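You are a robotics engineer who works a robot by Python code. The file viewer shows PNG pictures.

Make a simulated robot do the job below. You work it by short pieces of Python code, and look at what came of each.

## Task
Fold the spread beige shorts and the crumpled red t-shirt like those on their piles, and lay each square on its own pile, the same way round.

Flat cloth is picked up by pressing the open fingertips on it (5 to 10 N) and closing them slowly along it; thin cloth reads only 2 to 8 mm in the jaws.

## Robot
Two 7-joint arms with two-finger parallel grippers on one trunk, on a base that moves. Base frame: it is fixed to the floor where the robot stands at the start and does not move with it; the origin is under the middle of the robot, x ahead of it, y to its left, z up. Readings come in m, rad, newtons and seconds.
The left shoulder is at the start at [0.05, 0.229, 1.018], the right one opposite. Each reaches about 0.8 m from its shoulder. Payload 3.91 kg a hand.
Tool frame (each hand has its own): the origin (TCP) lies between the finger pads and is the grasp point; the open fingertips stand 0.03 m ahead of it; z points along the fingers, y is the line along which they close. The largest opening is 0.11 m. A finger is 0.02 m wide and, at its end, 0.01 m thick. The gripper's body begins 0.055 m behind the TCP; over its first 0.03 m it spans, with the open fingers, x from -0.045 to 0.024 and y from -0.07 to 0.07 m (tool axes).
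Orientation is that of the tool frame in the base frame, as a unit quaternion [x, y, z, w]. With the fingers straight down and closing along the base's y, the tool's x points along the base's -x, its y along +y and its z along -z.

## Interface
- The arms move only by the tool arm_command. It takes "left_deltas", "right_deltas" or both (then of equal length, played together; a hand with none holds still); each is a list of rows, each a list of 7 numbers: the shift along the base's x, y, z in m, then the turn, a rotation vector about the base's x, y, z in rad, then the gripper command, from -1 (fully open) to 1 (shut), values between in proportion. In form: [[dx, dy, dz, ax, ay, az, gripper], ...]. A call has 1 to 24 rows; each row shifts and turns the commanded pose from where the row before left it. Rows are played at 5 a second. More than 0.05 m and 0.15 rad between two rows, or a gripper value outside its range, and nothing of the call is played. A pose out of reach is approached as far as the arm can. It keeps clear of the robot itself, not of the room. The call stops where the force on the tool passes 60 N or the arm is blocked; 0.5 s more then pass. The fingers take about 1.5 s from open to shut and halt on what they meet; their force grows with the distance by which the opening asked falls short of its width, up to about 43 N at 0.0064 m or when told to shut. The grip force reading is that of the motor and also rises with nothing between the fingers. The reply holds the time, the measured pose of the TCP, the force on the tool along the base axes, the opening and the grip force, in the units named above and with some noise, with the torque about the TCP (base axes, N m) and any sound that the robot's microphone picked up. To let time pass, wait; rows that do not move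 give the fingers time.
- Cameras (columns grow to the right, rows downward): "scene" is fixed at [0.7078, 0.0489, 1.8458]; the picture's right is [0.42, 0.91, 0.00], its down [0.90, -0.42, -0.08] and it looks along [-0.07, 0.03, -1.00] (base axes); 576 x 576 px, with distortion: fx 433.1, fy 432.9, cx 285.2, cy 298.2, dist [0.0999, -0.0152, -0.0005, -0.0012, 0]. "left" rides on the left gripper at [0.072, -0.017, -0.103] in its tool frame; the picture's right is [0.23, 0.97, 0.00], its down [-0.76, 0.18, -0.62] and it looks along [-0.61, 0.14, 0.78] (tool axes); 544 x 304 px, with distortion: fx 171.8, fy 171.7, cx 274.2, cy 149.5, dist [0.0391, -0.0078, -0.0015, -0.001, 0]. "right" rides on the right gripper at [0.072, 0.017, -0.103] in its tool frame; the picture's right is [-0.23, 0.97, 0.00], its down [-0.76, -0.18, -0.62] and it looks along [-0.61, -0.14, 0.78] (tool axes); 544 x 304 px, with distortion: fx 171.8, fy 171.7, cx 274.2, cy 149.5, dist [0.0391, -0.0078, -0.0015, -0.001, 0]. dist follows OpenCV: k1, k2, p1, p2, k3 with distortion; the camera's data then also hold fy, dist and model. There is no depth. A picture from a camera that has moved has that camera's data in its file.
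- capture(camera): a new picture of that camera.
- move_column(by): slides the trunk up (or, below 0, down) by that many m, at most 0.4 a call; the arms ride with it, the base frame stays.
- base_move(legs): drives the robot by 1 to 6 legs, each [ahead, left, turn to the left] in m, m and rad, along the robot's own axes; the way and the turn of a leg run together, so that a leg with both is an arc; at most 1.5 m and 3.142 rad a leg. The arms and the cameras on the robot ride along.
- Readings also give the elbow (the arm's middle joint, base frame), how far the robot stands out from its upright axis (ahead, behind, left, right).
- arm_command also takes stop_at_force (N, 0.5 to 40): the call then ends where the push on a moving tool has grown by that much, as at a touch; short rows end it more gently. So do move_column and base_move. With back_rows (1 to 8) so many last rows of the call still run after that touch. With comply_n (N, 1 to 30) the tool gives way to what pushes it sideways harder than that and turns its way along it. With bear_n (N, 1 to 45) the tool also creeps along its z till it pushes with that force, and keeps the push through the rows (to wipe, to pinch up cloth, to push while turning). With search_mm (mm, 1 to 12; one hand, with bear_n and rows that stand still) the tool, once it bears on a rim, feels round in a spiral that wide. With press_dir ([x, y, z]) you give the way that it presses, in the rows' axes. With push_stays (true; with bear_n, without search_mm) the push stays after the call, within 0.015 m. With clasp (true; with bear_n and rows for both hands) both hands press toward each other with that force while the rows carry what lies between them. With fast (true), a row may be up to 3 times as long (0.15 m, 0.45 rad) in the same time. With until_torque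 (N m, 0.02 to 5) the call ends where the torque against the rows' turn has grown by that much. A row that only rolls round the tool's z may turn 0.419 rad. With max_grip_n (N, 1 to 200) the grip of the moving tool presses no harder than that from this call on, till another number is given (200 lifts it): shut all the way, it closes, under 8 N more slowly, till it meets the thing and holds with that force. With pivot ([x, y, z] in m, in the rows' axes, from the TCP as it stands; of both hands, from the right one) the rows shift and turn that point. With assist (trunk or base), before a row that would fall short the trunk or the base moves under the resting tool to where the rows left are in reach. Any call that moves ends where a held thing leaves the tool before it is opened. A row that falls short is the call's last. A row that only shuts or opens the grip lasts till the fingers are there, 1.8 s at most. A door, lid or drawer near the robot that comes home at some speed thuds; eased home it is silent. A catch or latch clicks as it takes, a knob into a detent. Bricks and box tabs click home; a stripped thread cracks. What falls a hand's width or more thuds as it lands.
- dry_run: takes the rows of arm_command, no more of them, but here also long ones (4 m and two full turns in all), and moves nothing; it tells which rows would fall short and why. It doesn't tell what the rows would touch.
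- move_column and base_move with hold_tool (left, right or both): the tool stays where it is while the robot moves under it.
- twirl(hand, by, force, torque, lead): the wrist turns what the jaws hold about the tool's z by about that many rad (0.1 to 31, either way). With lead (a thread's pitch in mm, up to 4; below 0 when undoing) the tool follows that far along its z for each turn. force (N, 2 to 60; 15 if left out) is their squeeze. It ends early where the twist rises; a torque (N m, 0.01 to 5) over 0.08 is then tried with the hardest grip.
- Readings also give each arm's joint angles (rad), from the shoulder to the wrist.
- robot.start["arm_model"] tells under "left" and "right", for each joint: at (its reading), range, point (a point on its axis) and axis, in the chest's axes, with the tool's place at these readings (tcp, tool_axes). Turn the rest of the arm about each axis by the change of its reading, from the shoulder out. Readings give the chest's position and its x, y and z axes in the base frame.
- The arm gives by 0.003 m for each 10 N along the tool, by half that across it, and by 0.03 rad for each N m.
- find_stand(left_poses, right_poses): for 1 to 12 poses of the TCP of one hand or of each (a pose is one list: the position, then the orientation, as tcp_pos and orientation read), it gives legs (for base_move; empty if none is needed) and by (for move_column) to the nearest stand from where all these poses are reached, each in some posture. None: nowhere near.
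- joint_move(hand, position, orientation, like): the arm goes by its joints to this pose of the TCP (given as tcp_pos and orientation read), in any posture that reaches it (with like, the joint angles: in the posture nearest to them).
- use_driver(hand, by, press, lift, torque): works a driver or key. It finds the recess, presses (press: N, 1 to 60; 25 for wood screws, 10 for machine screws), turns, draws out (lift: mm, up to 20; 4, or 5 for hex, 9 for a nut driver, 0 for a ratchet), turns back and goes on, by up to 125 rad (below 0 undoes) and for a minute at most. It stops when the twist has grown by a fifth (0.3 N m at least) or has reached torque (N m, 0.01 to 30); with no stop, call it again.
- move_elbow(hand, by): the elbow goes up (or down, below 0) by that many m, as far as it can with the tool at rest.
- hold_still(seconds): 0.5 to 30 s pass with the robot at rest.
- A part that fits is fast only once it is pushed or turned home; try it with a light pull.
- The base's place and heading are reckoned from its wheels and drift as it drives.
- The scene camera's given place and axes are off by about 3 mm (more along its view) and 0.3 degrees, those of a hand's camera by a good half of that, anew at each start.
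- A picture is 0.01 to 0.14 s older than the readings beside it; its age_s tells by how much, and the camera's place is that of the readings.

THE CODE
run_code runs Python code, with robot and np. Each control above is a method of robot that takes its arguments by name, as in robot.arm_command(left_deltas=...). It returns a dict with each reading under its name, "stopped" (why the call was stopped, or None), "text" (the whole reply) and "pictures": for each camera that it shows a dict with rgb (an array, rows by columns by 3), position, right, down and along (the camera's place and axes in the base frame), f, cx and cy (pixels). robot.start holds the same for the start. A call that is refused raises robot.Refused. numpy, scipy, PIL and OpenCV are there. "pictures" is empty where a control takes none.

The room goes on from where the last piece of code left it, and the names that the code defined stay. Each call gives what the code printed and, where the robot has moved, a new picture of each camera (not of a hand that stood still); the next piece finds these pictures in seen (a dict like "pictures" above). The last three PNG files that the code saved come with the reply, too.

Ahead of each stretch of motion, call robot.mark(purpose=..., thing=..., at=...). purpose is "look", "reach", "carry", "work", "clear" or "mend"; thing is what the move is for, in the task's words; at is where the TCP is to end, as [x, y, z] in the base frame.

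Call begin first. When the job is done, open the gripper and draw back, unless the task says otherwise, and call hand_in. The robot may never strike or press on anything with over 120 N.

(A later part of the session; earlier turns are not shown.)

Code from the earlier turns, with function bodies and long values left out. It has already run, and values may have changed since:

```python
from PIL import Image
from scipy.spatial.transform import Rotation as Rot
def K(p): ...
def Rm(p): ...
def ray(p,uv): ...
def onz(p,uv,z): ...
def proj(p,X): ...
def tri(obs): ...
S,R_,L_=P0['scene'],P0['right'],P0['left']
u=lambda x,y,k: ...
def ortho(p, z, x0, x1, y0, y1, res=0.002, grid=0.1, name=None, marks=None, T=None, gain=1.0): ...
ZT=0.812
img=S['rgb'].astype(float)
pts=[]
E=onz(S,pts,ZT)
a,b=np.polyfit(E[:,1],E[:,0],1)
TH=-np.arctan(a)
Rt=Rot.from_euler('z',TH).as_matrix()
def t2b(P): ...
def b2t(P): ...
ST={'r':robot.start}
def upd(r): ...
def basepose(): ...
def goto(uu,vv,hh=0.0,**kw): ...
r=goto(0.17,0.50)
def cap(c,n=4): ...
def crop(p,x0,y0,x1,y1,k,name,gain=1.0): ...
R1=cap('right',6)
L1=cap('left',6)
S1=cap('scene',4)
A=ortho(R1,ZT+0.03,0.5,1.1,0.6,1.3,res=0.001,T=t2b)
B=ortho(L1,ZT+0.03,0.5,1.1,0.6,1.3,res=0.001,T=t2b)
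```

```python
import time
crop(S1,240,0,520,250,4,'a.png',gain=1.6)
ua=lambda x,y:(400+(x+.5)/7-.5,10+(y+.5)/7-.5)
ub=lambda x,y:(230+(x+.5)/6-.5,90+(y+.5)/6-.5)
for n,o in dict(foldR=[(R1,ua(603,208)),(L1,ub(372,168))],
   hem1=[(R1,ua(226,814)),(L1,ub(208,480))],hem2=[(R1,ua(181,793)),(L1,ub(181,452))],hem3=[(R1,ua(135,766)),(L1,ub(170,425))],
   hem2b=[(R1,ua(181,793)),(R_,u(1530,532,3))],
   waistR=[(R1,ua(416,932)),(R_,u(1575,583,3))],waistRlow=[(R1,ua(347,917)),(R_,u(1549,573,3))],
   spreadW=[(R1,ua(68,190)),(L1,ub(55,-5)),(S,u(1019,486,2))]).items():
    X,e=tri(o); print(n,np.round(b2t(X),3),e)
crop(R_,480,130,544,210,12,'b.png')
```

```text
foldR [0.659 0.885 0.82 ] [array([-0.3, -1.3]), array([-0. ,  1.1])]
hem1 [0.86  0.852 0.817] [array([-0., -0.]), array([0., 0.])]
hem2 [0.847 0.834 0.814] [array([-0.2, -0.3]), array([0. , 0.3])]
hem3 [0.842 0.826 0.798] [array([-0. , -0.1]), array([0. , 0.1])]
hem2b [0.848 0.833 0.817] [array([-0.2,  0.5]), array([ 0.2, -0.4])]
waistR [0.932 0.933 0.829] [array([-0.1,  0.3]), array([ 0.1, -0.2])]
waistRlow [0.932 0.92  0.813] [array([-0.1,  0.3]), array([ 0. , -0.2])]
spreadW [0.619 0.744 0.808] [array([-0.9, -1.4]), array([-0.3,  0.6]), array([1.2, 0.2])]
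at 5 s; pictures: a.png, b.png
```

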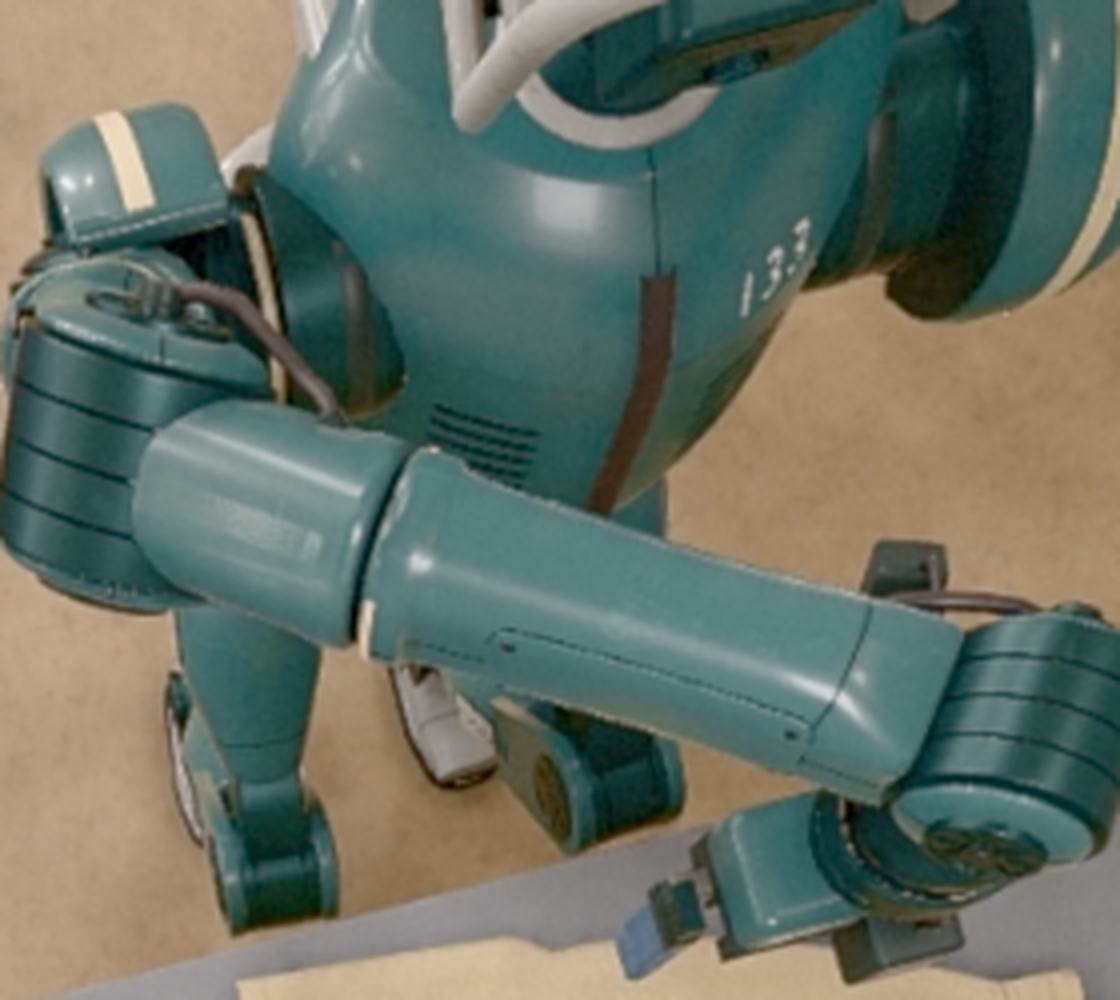

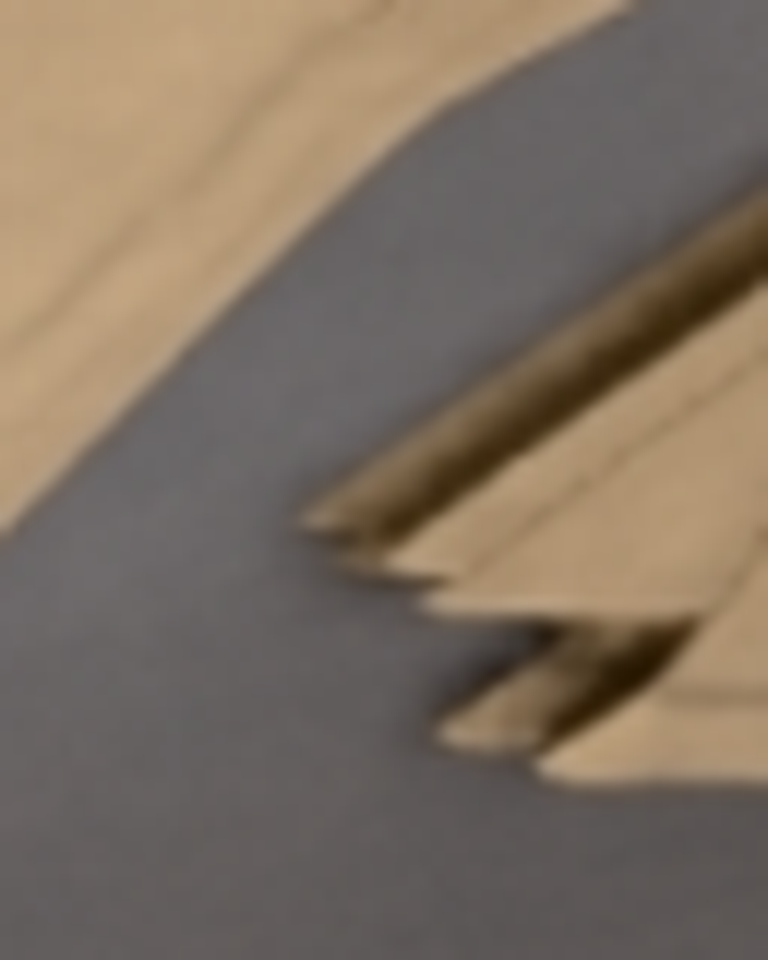

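```python
def inrobot(p,r):
    x,y,h=r['robot x, y, heading']; Q=Rot.from_euler('z',-h).as_matrix(); q=dict(p)
    q['position']=Q@(p['position']-[x,y,0])
    for k in('right','down','along'): q[k]=Q@p[k]
    return q
Sa=inrobot(S,robot.start);Sb=inrobot(S1,ST['r'])
uc=lambda x,y:(240+(x+.5)/4-.5,(y+.5)/4-.5); ud=lambda x,y:((x+.5)/4-.5,(y+.5)/4-.5)
print('strip top',tri([(Sa,ud(465,157)),(Sb,uc(659,277))]))
print('R toe',tri([(Sa,ud(628,908)),(Sb,uc(234,935))]), tri([(Sa,ud(720,873)),(Sb,uc(337,915))]))
print('L toe',tri([(Sa,ud(950,770)),(Sb,uc(574,855))]))
# strip lies in the plane y=0
for q in [(659,277),(655,350),(640,410),(620,460),(600,510)]:
    d=ray(Sb,uc(*q))[0]; t=-Sb['position'][1]/d[1]; print(np.round(Sb['position']+t*d,3))
```

```text
strip top (array([ 0.11655042, -0.00324679,  1.0845441 ]), [array([0.4, 2.8]), array([ 0.8, -2.7])])
R toe (array([ 0.19913663, -0.19847686,  0.36850234]), [array([0. , 1.3]), array([ 0.3, -1.3])]) (array([ 0.21083354, -0.11208043,  0.3924563 ]), [array([0., 1.]), array([ 0.2, -1. ])])
L toe (array([0.20734259, 0.10065594, 0.37652202]), [array([-0. ,  1.6]), array([ 0.5, -1.6])])
[0.114 0.    1.071]
[0.133 0.    1.047]
[0.143 0.    1.012]
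[ 0.146 -0.     0.971]
[ 0.15  -0.     0.925]
at 5 s; pictures: none, as the robot has not moved
```

```python
print('leg L foot',b2t(onz(S,u(862,108,2),0)),b2t(onz(R_,u(1410,102,3),0)),b2t(onz(L_,u(1088,337,3),0)))
print('leg R foot',b2t(onz(R_,u(515,168,3),0)))
print('other foot',b2t(onz(S,u(1103,40,2),0)))
print('left wall',b2t(onz(L_,[u(1200,435,3),u(1610,65,3)],0)))
print('right wall',b2t(onz(R_,[u(5,468,3),u(175,468,3)],0)))
print('chair feet',b2t(onz(S1,[(40,52),(33,99)],0)))
print('table corners',b2t(onz(R_,u(2,288,3),0.805)),b2t(onz(L1,(465,73),0.805)),b2t(onz(R1,(507,192),0.805)))
crop(L1,330,0,544,130,6,'a.png',gain=1.5)
crop(R_,0,20,200,260,5,'b.png',gain=1.5)
```

```text
leg L foot [-0.31230788  1.08640222  0.        ] [0.53189163 1.18262414 0.        ] [0.53249005 1.19697756 0.        ]
leg R foot [ 0.53761747 -0.61465858  0.        ]
other foot [-3.05739101e-01  1.60033519e+00 -2.22044605e-16]
left wall [[ 0.6568297   1.70974106  0.        ]
 [-0.26329231  1.6979642   0.        ]]
right wall [[ 1.2674078  -2.45819833  0.        ]
 [ 1.29386966 -1.96843901  0.        ]]
chair feet [[-7.27075156e-01 -5.25135200e-01  2.22044605e-16]
 [-5.39586583e-01 -6.03286559e-01  0.00000000e+00]]
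table corners [ 0.48079662 -0.64099573  0.805     ] [0.47725662 1.22782859 0.805     ] [1.26533241 1.23044261 0.805     ]
at 5 s; pictures: a.png, b.png
```

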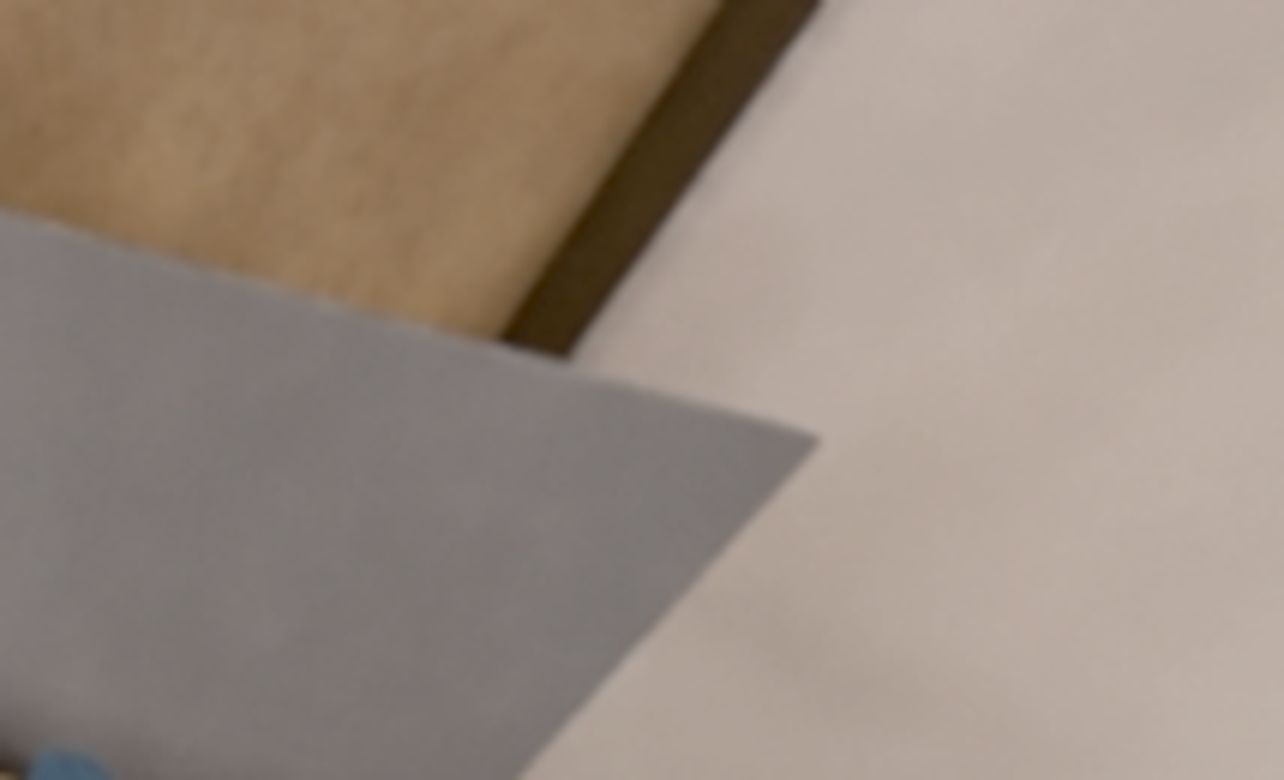

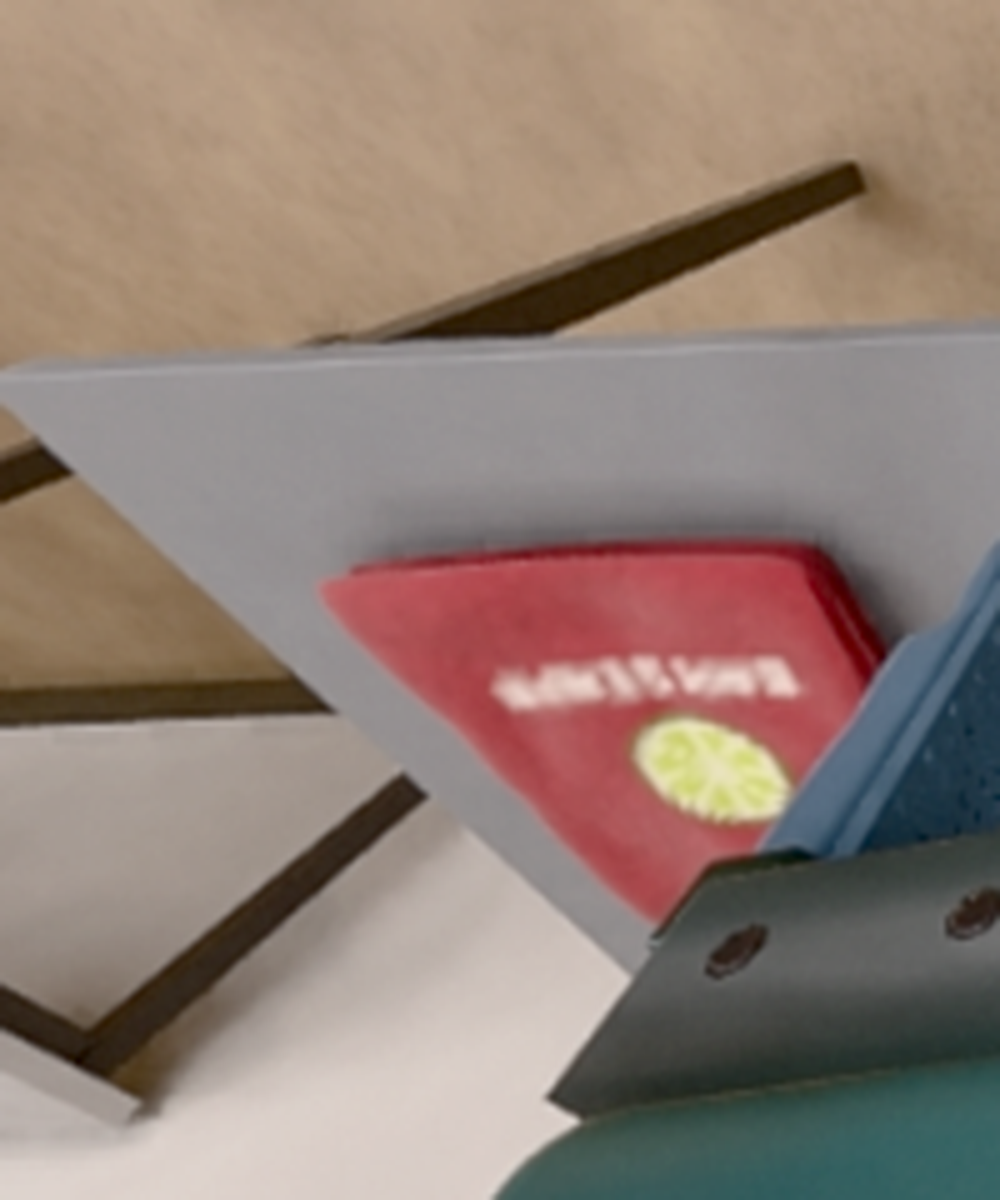

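```python
from scipy.spatial.transform import Slerp
from scipy.interpolate import PchipInterpolator
R0=Rot.from_matrix(np.diag([-1.,1,-1])); RT=Rot.from_euler('z',TH)
def ori(yaw=0,tilt=0,roll=0):
    # degrees; table frame. tilt>0: fingers point away from the camera side (forward at yaw 0); roll>0: fingers point to the left at yaw 0
    return Rot.from_euler('z',yaw,degrees=True)*Rot.from_euler('y',-tilt,degrees=True)*Rot.from_euler('x',roll,degrees=True)*R0
def cur(h):
    r=ST['r']; return b2t(r[h+'_tcp_pos']), RT.inv()*Rot.from_quat(r[h+'_orientation'])
def tip(h):
    p,o=cur(h); return p+o.apply([0,0,0.03])
GW={'left':0.11,'right':0.11}
gc=lambda w: float(np.clip(1-2*w/0.11,-1,1))
def W(tp,o=None,w=None): return (np.array(tp,float),o,w)   # waypoint of the fingertips
def sample(h,wps,ts):
    p0,o0=cur(h); P=[p0+o0.apply([0,0,0.03])];O=[o0];Wd=[GW[h]]
    for p,o,w in wps:
        P.append(p);O.append(o if o is not None else O[-1]);Wd.append(w if w is not None else Wd[-1])
    T=np.r_[0,ts]; n=int(T[-1]); t=np.arange(n+1)
    PP=PchipInterpolator(T,np.array(P))(t) if len(T)>2 else np.array(P[0])+np.outer(t/n,P[1]-P[0])
    OO=Slerp(T,Rot.concatenate(O))(t); WW=np.interp(t,T,Wd)
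    TC=PP-OO.apply([0,0,0.03])
    rows=[]
    for i in range(n):
        d=t2b(TC[i+1]-TC[i]); a=t2b((OO[i+1]*OO[i].inv()).as_rotvec())
        rows.append([*map(float,d),*map(float,a),gc(WW[i+1])])
    return rows,WW[-1]
def mkrows(L=None,R=None,ts=None):
    out={};w={}
    for h,wp in(('left',L),('right',R)):
        if wp is not None: out[h+'_deltas'],w[h]=sample(h,wp,ts)
    return out,w
def stat():
    r=ST['r']
    for h in('left','right'):
        p,o=cur(h); e=(o*R0.inv()).as_euler('ZYX',degrees=True)
        print(h,'tip',np.round(tip(h),4),'yaw/tilt/roll',np.round([e[0],-e[1],e[2]],1),'w',r[h+'_width'],'gf',r[h+'_finger_force'],'F',r[h+'_force'],'q',r[h+'_joint angles'],'elb',np.round(b2t(r[h+'_elbow']),2))
    print('base',np.round(basepose(),3),'chest z',r['chest position'][2],'t',r['time'],'stopped',r['stopped'])
def extra(r):
    for l in r['text'].split('\n'):
        if not(l.startswith(('left_','right_','time','trunk travel','robot x','stands out','chest'))): print('>>',l)
def dry(L=None,R=None,ts=None):
    rows,w=mkrows(L,R,ts)
    for k,v in rows.items():
        v=np.array(v); print(k,len(v),'max step',np.linalg.norm(v[:,:3],axis=1).max().round(3),np.linalg.norm(v[:,3:6],axis=1).max().round(3))
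    n=len(next(iter(rows.values())))
    if n>24:
        g=int(np.ceil(n/24)); 
        def merge(v):
            o=[]
            for i in range(0,len(v),g):
                c=v[i:i+g]; q=Rot.identity()
                for x in c: q=Rot.from_rotvec(x[3:6])*q
                o.append([*map(float,np.sum([x[:3] for x in c],0)),*map(float,q.as_rotvec()),c[-1][6]])
            return o
        rows={k:merge(v) for k,v in rows.items()}
    t=robot.dry_run(**rows)['text']; print(t); return t
def go(L=None,R=None,ts=None,quiet=False,**kw):
    rows,w=mkrows(L,R,ts); n=len(next(iter(rows.values())))
    lim=3 if kw.get('fast') else 1
    for k,v in rows.items():
        v=np.array(v); assert np.linalg.norm(v[:,:3],axis=1).max()<0.05*lim and np.linalg.norm(v[:,3:6],axis=1).max()<0.15*lim,(k,np.linalg.norm(v[:,:3],axis=1).max(),np.linalg.norm(v[:,3:6],axis=1).max())
    nc=int(np.ceil(n/24)); per=int(np.ceil(n/nc))
    for i in range(0,n,per):
        t0=time.time()
        r=upd(robot.arm_command(**{k:v[i:i+per] for k,v in rows.items()},**kw)); extra(r)
        if r['stopped']: break
    GW.update(w)
    if not quiet: stat()
    return r
def mark(p,thing,at): robot.mark(purpose=p,thing=thing,at=[float(x) for x in t2b(np.array(at,float)+[0,0,0.03])])
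stat()
Lw=[W([0.60,0.735,0.96],ori(0),0.07),W([0.635,0.70,0.85],ori(0),0.05)]
Rw=[W([0.535,0.33,0.97],ori(0),0.07),W([0.517,0.298,0.85],ori(0),0.05)]
t=dry(Lw,Rw,[6,11])
```

```text
left tip [0.5312 0.8098 1.0807] yaw/tilt/roll [-0.1  0.3  0.1] w 0.11 gf 0.1 F [0.0, 0.2, 0.2] q [-0.175, 2.332, 0.63, 1.721, 2.377, -1.742, 0.541] elb [0.27 0.95 1.23]
right tip [0.5842 0.4676 1.1043] yaw/tilt/roll [-0.2  0.1  0.1] w 0.11 gf 0.0 F [-0.1, -0.1, 0.1] q [2.545, 0.178, -2.019, 1.269, -0.614, 1.703, -2.21] elb [0.4  0.24 1.27]
base [ 0.168  0.505 -0.004] chest z 1.0179 t 4.8 stopped None
left_deltas 11 max step 0.028 0.001
right_deltas 11 max step 0.039 0.001
every row is in reach
at 5 s; pictures: scene
```

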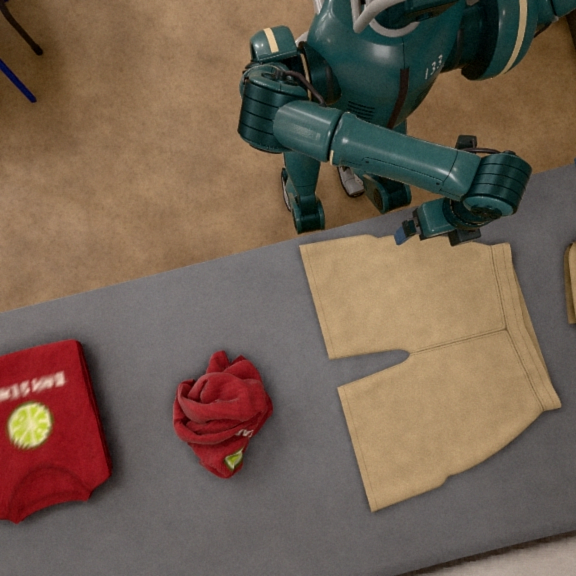

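```python
mark("reach","beige shorts",[0.517,0.298,0.85])
t0=time.time(); r=go(Lw,Rw,[6,11]); print(time.time()-t0)
def views(n=2):
    return {c:cap(c,n) for c in('scene','left','right')}
V=views()
def hands(V,z,name='h.png',half=0.12,res=0.0005,cs=('left','right')):
    ims=[]
    for h in cs:
        t=tip(h); p,o=cur(h); w=ST['r'][h+'_width']; y=o.apply([0,1,0])
        ims.append(np.array(ortho(V[h],z,t[0]-half,t[0]+half,t[1]-half,t[1]+half,res=res,grid=0.05,T=t2b,marks=[t+y*w/2,t-y*w/2],gain=1.2))[:int(2*half/res)-1,:int(2*half/res)-1])
    Image.fromarray(np.hstack(ims)).save(name)
hands(V,0.808)
```

```text
>> left joints allow a turn about the tool's z of: [3.84, -2.094]
>> right joints allow a turn about the tool's z of: [5.061, -1.047]
left tip [0.635  0.7005 0.8493] yaw/tilt/roll [-0.2  0.2  0. ] w 0.0505 gf 0.0 F [0.3, 0.0, -0.1] q [-0.895, 2.538, 0.805, 1.754, 2.08, -1.185, 0.831] elb [0.43 0.9  1.17]
right tip [0.5172 0.2987 0.8494] yaw/tilt/roll [-0.1  0.2  0.1] w 0.0502 gf 0.0 F [-0.1, 0.0, 0.2] q [2.267, 0.916, -2.173, 2.232, -1.26, 1.312, -1.99] elb [0.38 0.04 1.14]
base [ 0.168  0.505 -0.002] chest z 1.0184 t 7.6 stopped None
1.8179447650909424
at 8 s; pictures: scene, right, left, h.png
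```

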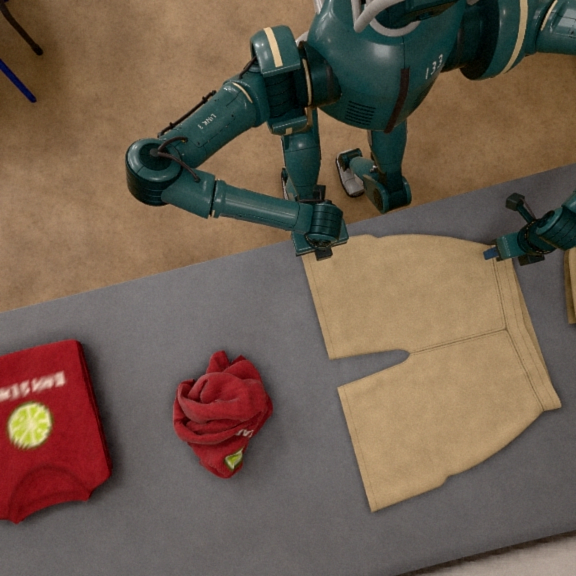

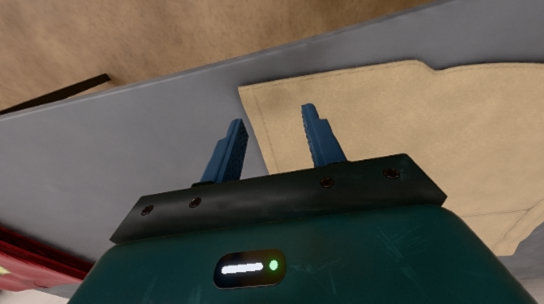

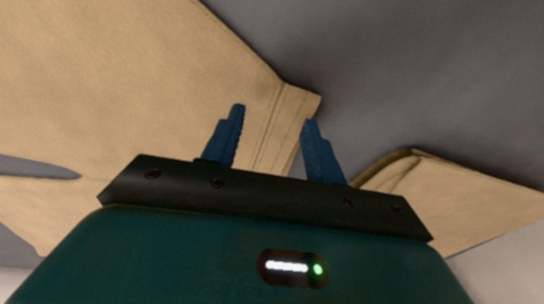

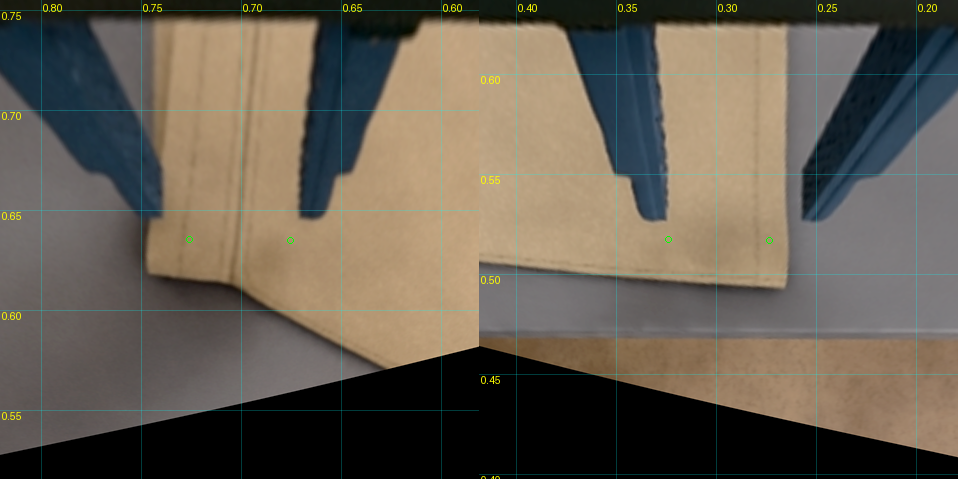

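```python
mark("reach","beige shorts",[0.513,0.304,0.808])
r=go([W([0.635,0.708,0.822])],[W([0.513,0.304,0.822])],[3],quiet=True)
def still(n,w): return [[0,0,0,0,0,0,gc(w)] for _ in range(n)]
r=upd(robot.arm_command(left_deltas=still(4,0.05),right_deltas=still(4,0.05),bear_n=7)); extra(r); stat()
```

```text
>> left joints allow a turn about the tool's z of: [3.84, -2.094]
>> right joints allow a turn about the tool's z of: [5.061, -1.047]
>> left joints allow a turn about the tool's z of: [3.84, -2.094]
>> right joints allow a turn about the tool's z of: [4.887, -1.047]
left tip [0.6348 0.7081 0.8112] yaw/tilt/roll [-0.4  0.2  0. ] w 0.0505 gf 0.1 F [0.0, 0.1, 0.2] q [-0.956, 2.531, 0.763, 1.77, 2.021, -1.103, 0.841] elb [0.44 0.9  1.16]
right tip [0.5126 0.304  0.8132] yaw/tilt/roll [-0.1  0.1  0.1] w 0.0502 gf 0.1 F [-0.1, 0.1, 0.1] q [2.18, 0.894, -2.206, 2.26, -1.363, 1.236, -1.929] elb [0.39 0.04 1.13]
base [ 0.168  0.505 -0.004] chest z 1.0184 t 9.9 stopped None
at 10 s; pictures: scene, right, left
```

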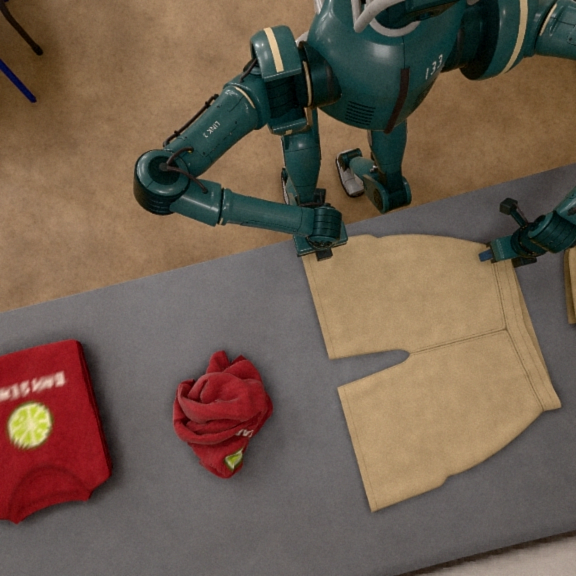

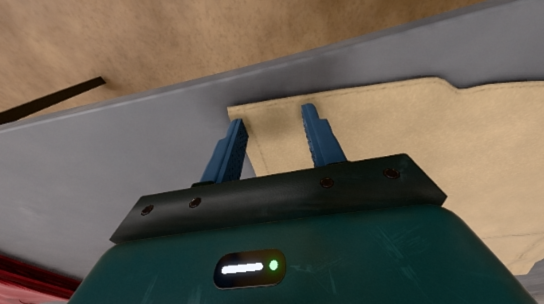

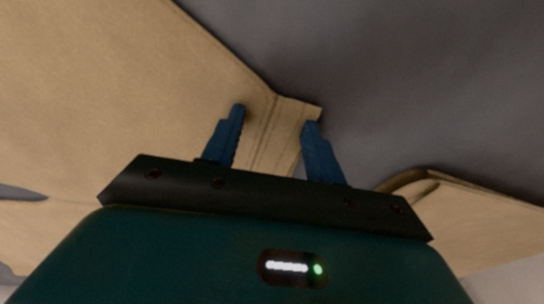

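```python
def extra(r):
    for l in r['text'].split('\n'):
        if not(l.startswith(('left_','right_','time','trunk travel','robot x','stands out','chest','left joints allow','right joints allow'))): print('>>',l)
r=upd(robot.arm_command(left_deltas=still(9,0.05),right_deltas=still(9,0.05),bear_n=7)); extra(r); stat()
```

```text
left tip [0.635  0.708  0.8056] yaw/tilt/roll [-0.2  0.4  0.2] w 0.0505 gf 0.1 F [-1.1, 0.9, 7.2] q [-0.967, 2.538, 0.757, 1.77, 2.012, -1.089, 0.848] elb [0.44 0.9  1.16]
right tip [0.5121 0.3041 0.8018] yaw/tilt/roll [-0.1  0.5  0. ] w 0.0502 gf 0.1 F [0.6, -0.4, 6.7] q [2.152, 0.888, -2.218, 2.262, -1.403, 1.215, -1.913] elb [0.4  0.05 1.12]
base [ 0.168  0.505 -0.002] chest z 1.0185 t 11.8 stopped None
at 12 s; pictures: scene, right, left
```

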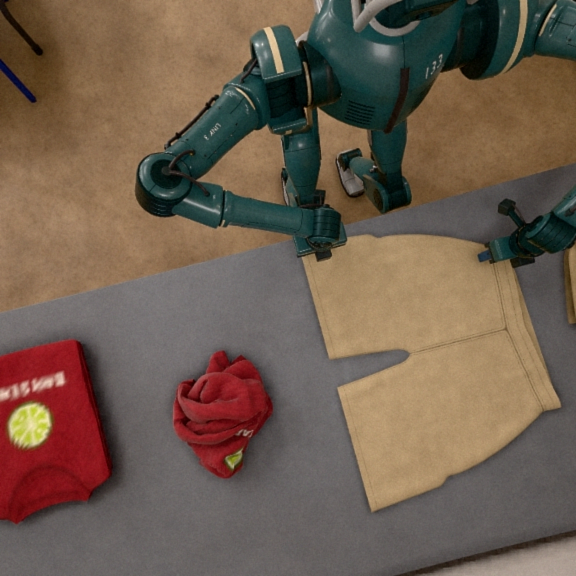

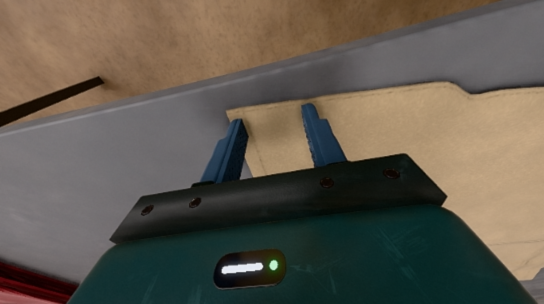

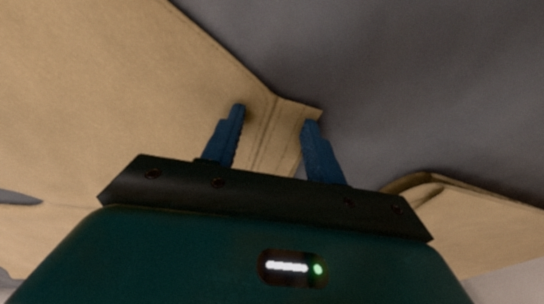

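```python
ZT=0.802
def closing(w0,n): return [[0,0,0,0,0,0,gc(w)] for w in np.linspace(w0,0,n+1)[1:]]+still(2,0)
r=upd(robot.arm_command(left_deltas=closing(0.05,8),right_deltas=closing(0.05,8),bear_n=7)); extra(r); GW.update(left=0,right=0); stat()
V=views()
crop(V['left'],170,30,400,200,4,'a.png');crop(V['right'],170,30,400,200,4,'b.png')
```

```text
left tip [0.6348 0.7065 0.8056] yaw/tilt/roll [-0.2  0.3 -0.3] w 0.0028 gf 42.8 F [-0.4, -3.1, 7.5] q [-0.967, 2.536, 0.759, 1.77, 2.018, -1.086, 0.846] elb [0.44 0.9  1.15]
right tip [0.5134 0.3052 0.8021] yaw/tilt/roll [-0.1  0.5  0.5] w 0.0034 gf 42.5 F [1.8, 3.6, 6.5] q [2.149, 0.894, -2.213, 2.262, -1.403, 1.211, -1.916] elb [0.4  0.04 1.12]
base [ 0.168  0.505 -0.002] chest z 1.0185 t 16.0 stopped None
at 16 s; pictures: scene, right, left, a.png, b.png
```

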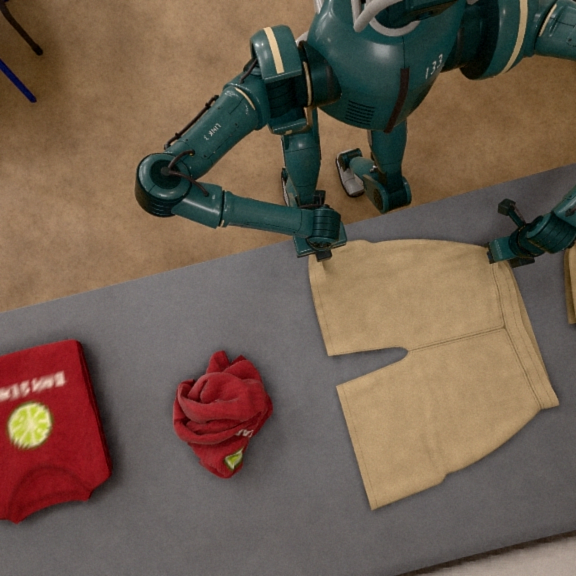

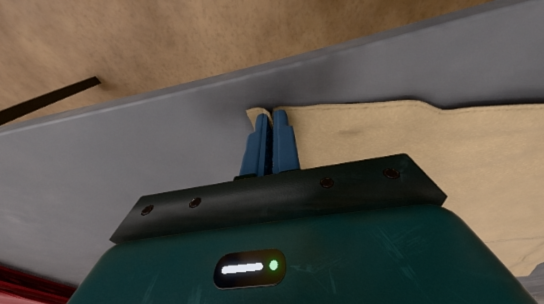

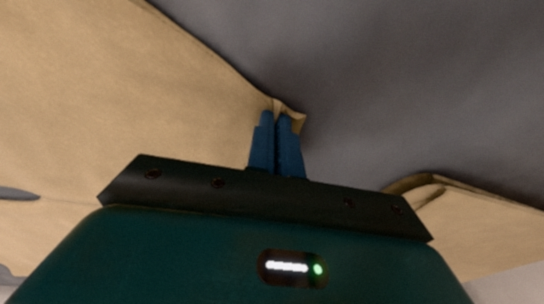

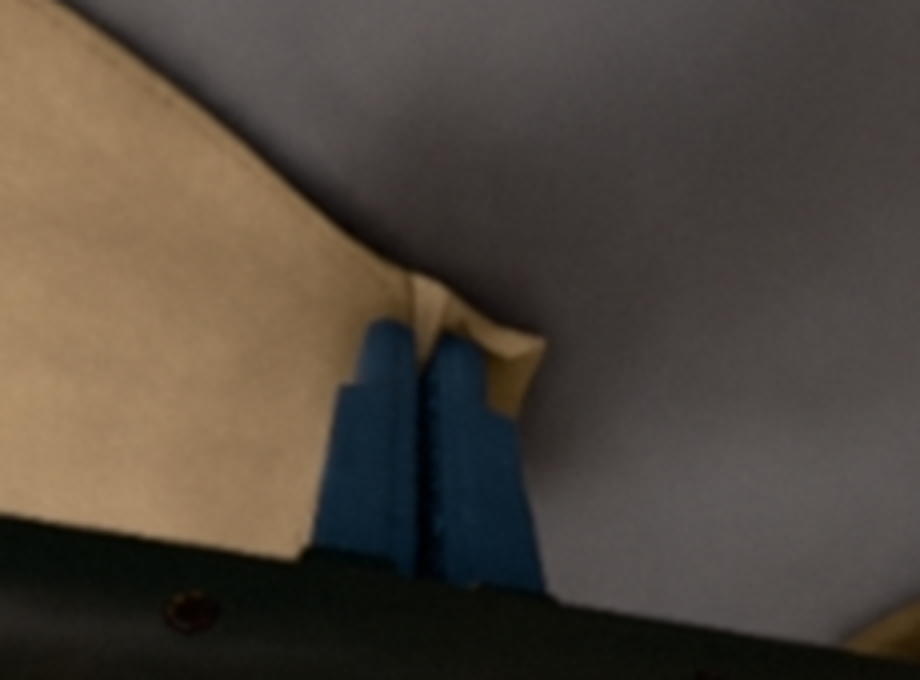

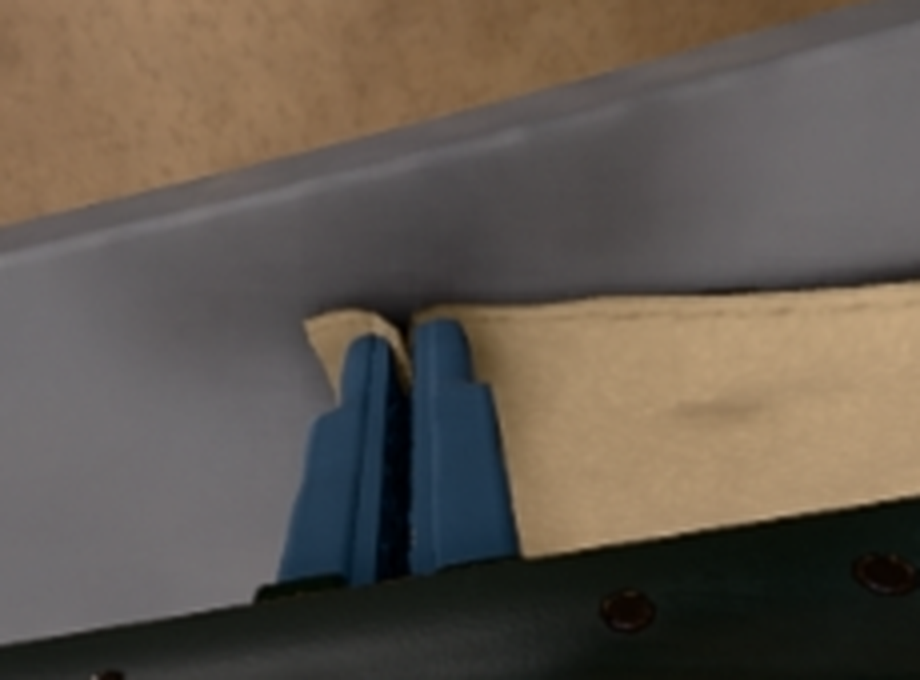

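```python
mark("work","beige shorts",[0.50,0.324,1.04])
Rw=[W([0.511,0.318,0.825],ori(0)),W([0.503,0.323,0.92]),W([0.50,0.324,1.04])]
Lw=[W([0.630,0.692,0.820],ori(0)),W([0.602,0.688,0.865]),W([0.565,0.688,0.94])]
r=go(Lw,Rw,[3,8,14])
V=views()
def top(V,z=None,box=(0.35,1.3,-0.65,1.0),res=0.0015,name='top.png',marks=None,gain=1.25):
    return ortho(V['scene'],ZT+0.003 if z is None else z,*box,res=res,name=name,T=t2b,marks=marks,gain=gain)
top(V,box=(0.35,1.25,0.0,0.95),res=0.001)
```

```text
left tip [0.5651 0.6895 0.9363] yaw/tilt/roll [-0.1 -0.2  0.2] w 0.0028 gf 43.2 F [0.0, 0.0, -0.8] q [-0.686, 2.435, 0.937, 1.939, 2.18, -1.393, 0.96] elb [0.38 0.92 1.2 ]
right tip [0.4994 0.3226 1.037 ] yaw/tilt/roll [ 0.2 -0.9 -0.7] w 0.0034 gf 43.2 F [0.3, 0.4, -0.9] q [2.519, 0.794, -1.874, 1.95, -0.82, 1.726, -2.039] elb [0.36 0.07 1.2 ]
base [ 0.168  0.505 -0.004] chest z 1.0172 t 19.3 stopped None
at 20 s; pictures: scene, right, left, top.png
```

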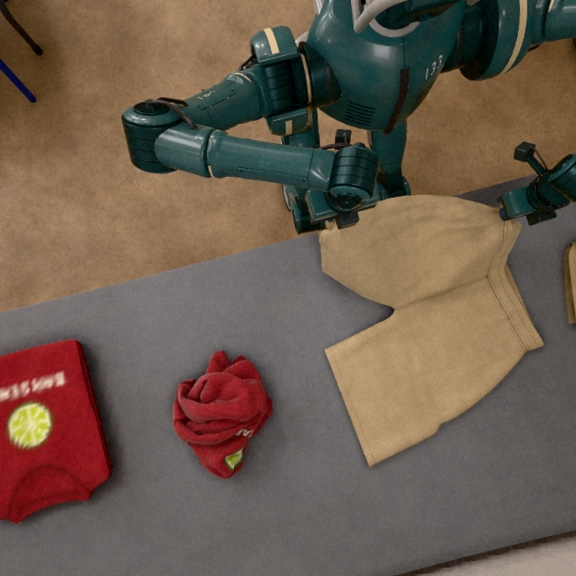

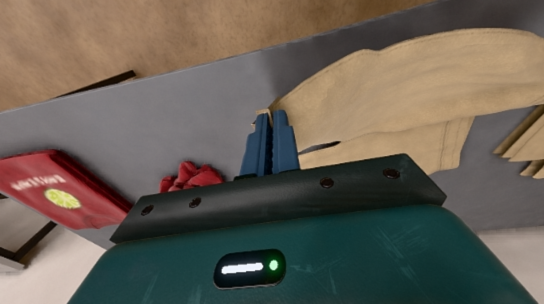

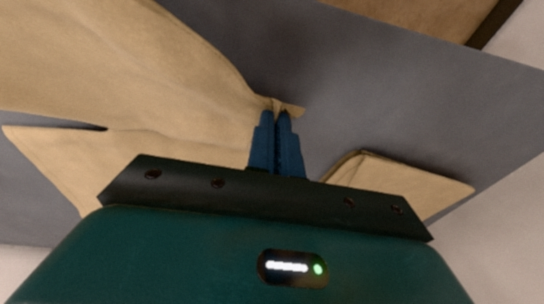

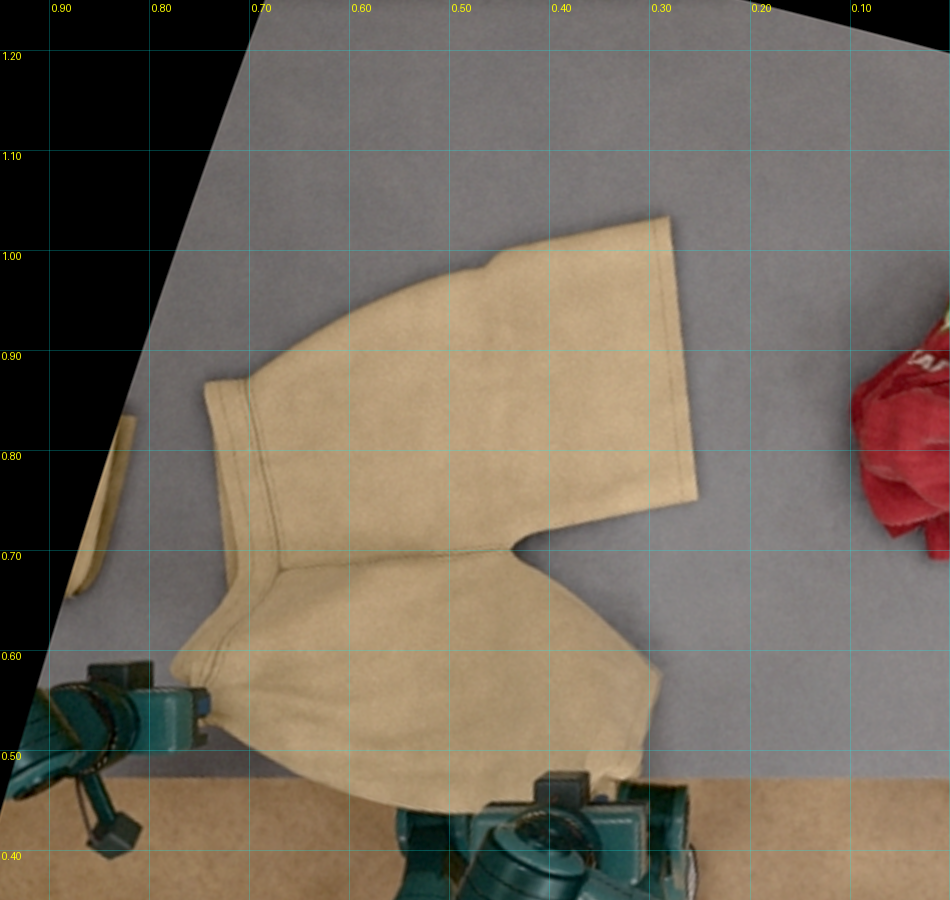

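```python
Lpile=V['left']
Rw=[W([0.435,0.324,1.045])];Lw=[W([0.525,0.688,0.945])]
t=dry(Lw,Rw,[5])
# own kinematic model, for planning
AM=robot.start['arm_model']
def fk(h,q):
    m=AM[h]; Q=np.eye(3); t=np.zeros(3); pts=[]
    for a,p,d in zip(m['axis'],m['point'],np.array(q)-m['at']):
        a=np.array(a)/np.linalg.norm(a);p=np.array(p); pts.append(Q@p+t)
        Ri=Rot.from_rotvec(a*d).as_matrix(); t=t+Q@(p-Ri@p); Q=Q@Ri
    return Q@np.array(m['tcp'])+t, Q@np.array(m['tool_axes']).T, np.array(pts)
from scipy.optimize import least_squares
def ik(h,tp,o,base,cz,q0=None):
    # tp: fingertip in table frame
    Bq=Rot.from_euler('z',base[2]); p=Bq.inv().apply(np.array(tp)-o.apply([0,0,0.03])-[base[0],base[1],cz]); Rr=(Bq.inv()*o).as_matrix()
    rg=np.array(AM[h]['range']); q0=np.clip(np.array(ST['r'][h+'_joint angles'] if q0 is None else q0),rg[:,0]+.03,rg[:,1]-.03)
    def f(q):
        a,b,_=fk(h,q); return np.r_[(a-p)*10,Rot.from_matrix(b@Rr.T).as_rotvec()*2,(q-q0)*0.01]
    s=least_squares(f,q0,bounds=(rg[:,0]+.02,rg[:,1]-.02)); a,b,pts=fk(h,s.x)
    return np.round(s.x,2),round(float(np.linalg.norm(a-p)),4),np.round(Bq.apply(pts[3])+[base[0],base[1],cz],2)
for tl in(0,10,20):
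    print(tl,ik('right',[0.94,0.33,0.82],ori(0,tl),[0.32,0.505,0],1.018))
```

```text
left_deltas 5 max step 0.008 0.0
right_deltas 5 max step 0.013 0.0
every row is in reach
0 (array([ 1.8 ,  0.27, -2.07,  0.84, -1.11,  1.41, -2.67]), 0.0, array([0.67, 0.21, 1.08]))
10 (array([ 1.88,  0.39, -2.1 ,  1.14, -1.24,  1.2 , -2.49]), 0.0, array([0.65, 0.17, 1.1 ]))
20 (array([ 1.93,  0.48, -2.14,  1.37, -1.44,  1.03, -2.29]), 0.0, array([0.64, 0.15, 1.11]))
at 21 s; pictures: scene
```

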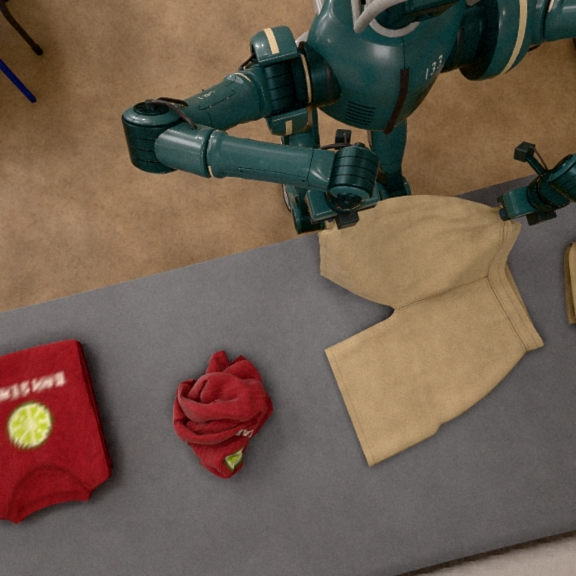

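```python
mark("work","beige shorts",[0.42,0.328,1.04])
r=go([W([0.52,0.688,0.94],ori(0))],[W([0.42,0.328,1.04],ori(0))],[6])
V=views()
top(V,box=(0.35,1.25,0.0,0.95),res=0.001)
```

```text
left tip [0.5201 0.6884 0.9405] yaw/tilt/roll [ 0.3 -0.3  0.3] w 0.0028 gf 42.5 F [0.0, -0.3, -0.4] q [-0.614, 2.367, 0.96, 2.1, 2.194, -1.401, 1.066] elb [0.36 0.94 1.2 ]
right tip [0.4196 0.3281 1.0397] yaw/tilt/roll [ 0.1  0.1 -0.1] w 0.0034 gf 43.0 F [0.5, 0.4, -0.9] q [2.648, 0.878, -1.799, 2.173, -0.672, 1.709, -1.866] elb [0.32 0.05 1.2 ]
base [ 0.168  0.505 -0.002] chest z 1.0175 t 22.5 stopped None
at 23 s; pictures: scene, right, left, top.png
```

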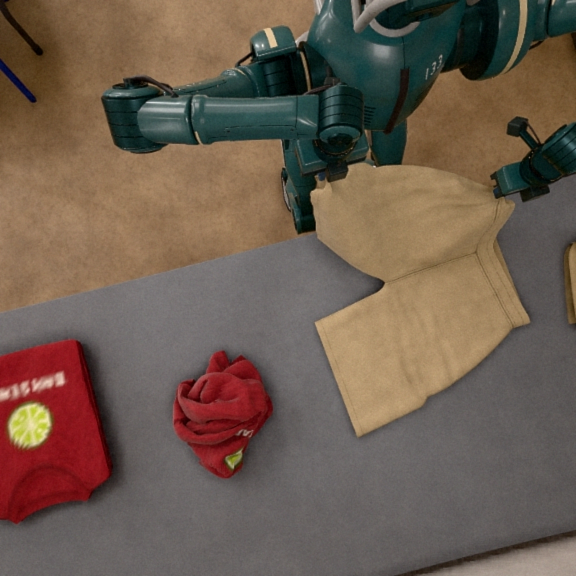

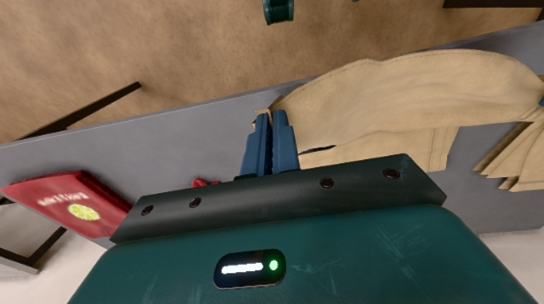

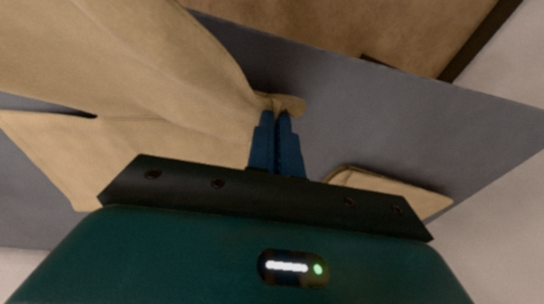

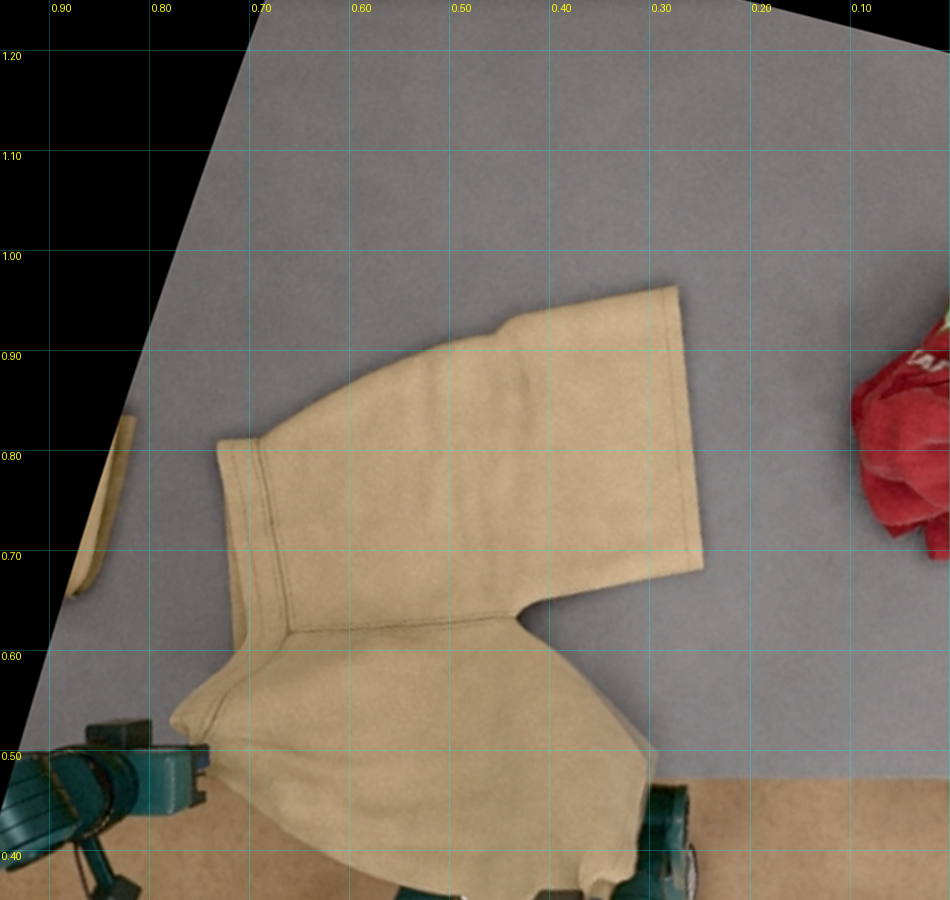

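```python
mark("work","beige shorts",[0.94,0.335,0.83])
r=go([W([0.545,0.678,0.965])],[W([0.555,0.318,1.075])],[6],quiet=True)
r=goto(0.318,0.505); extra(r); stat()
Rw=[W([0.83,0.327,1.005],ori(0,0)),W([0.905,0.333,0.915],ori(0,-2)),W([0.935,0.335,0.855],ori(0,-3))]
Lw=[W([0.735,0.676,0.925],ori(0,-8)),W([0.772,0.679,0.875],ori(0,-16)),W([0.788,0.68,0.845],ori(0,-20))]
t=dry(Lw,Rw,[5,10,14])
```

```text
left tip [0.698  0.6799 0.9645] yaw/tilt/roll [ 0.4 -0.   0.2] w 0.0028 gf 42.9 F [0.1, 0.0, -0.6] q [-0.628, 2.436, 0.993, 1.969, 2.236, -1.443, 1.016] elb [0.52 0.92 1.21]
right tip [0.7107 0.3204 1.0745] yaw/tilt/roll [0.2 0.4 0.2] w 0.0034 gf 42.2 F [0.0, 0.4, -0.9] q [2.489, 0.698, -1.887, 1.677, -0.86, 1.796, -2.19] elb [0.53 0.09 1.21]
base [0.32  0.511 0.004] chest z 1.0179 t 26.7 stopped None
left_deltas 14 max step 0.014 0.028
right_deltas 14 max step 0.03 0.007
left hand would fall short: row 11, 12, 13, 14 (row 11: joint 1, 2 at its end (1 is at the shoulder); short by 0.008 m and 0.017 rad; another posture of the arm reaches the last pose; with assist the robot looks for a place from which the rows are in reach)
at 27 s; pictures: scene, right, left
```

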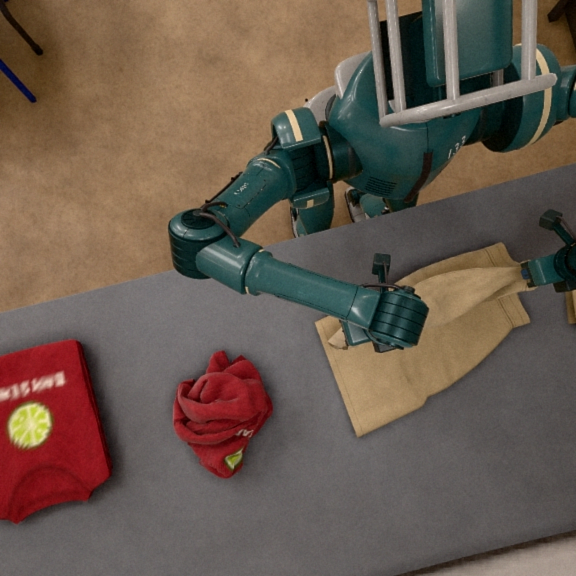

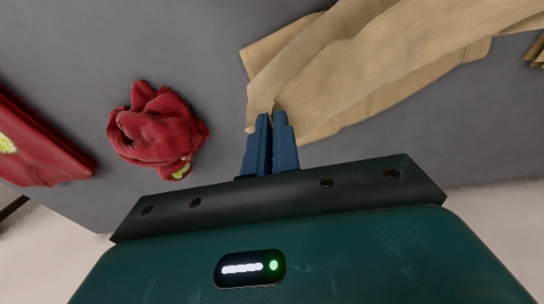

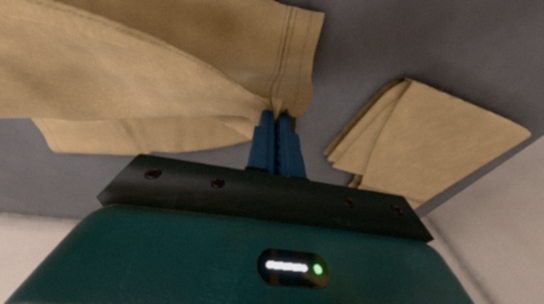

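```python
Lpile2=cap('left',4)
Lw=[W([0.735,0.676,0.93],ori(0,-3)),W([0.772,0.679,0.88],ori(0,-6)),W([0.788,0.68,0.845],ori(0,-8))]
t=dry(Lw,Rw,[5,10,14])
if 'every row' in t:
    r=go(Lw,Rw,[5,10,14]); V=views(); top(V,box=(0.45,1.15,0.1,0.9),res=0.0008); hands(V,0.808)
```

```text
left_deltas 14 max step 0.013 0.011
right_deltas 14 max step 0.03 0.007
every row is in reach
left tip [0.7886 0.6803 0.8456] yaw/tilt/roll [-0.  -7.8 -0.1] w 0.0028 gf 43.6 F [0.1, 0.4, 0.1] q [-1.101, 2.559, 1.044, 1.606, 2.068, -1.41, 0.845] elb [0.61 0.89 1.13]
right tip [0.9352 0.3352 0.8548] yaw/tilt/roll [-0.2 -2.9 -0.1] w 0.0034 gf 43.6 F [-0.4, 0.4, -0.2] q [1.829, 0.253, -2.004, 0.784, -1.115, 1.546, -2.676] elb [0.67 0.22 1.09]
base [0.32  0.509 0.003] chest z 1.0174 t 32.0 stopped None
at 32 s; pictures: scene, right, left, top.png, h.png
```

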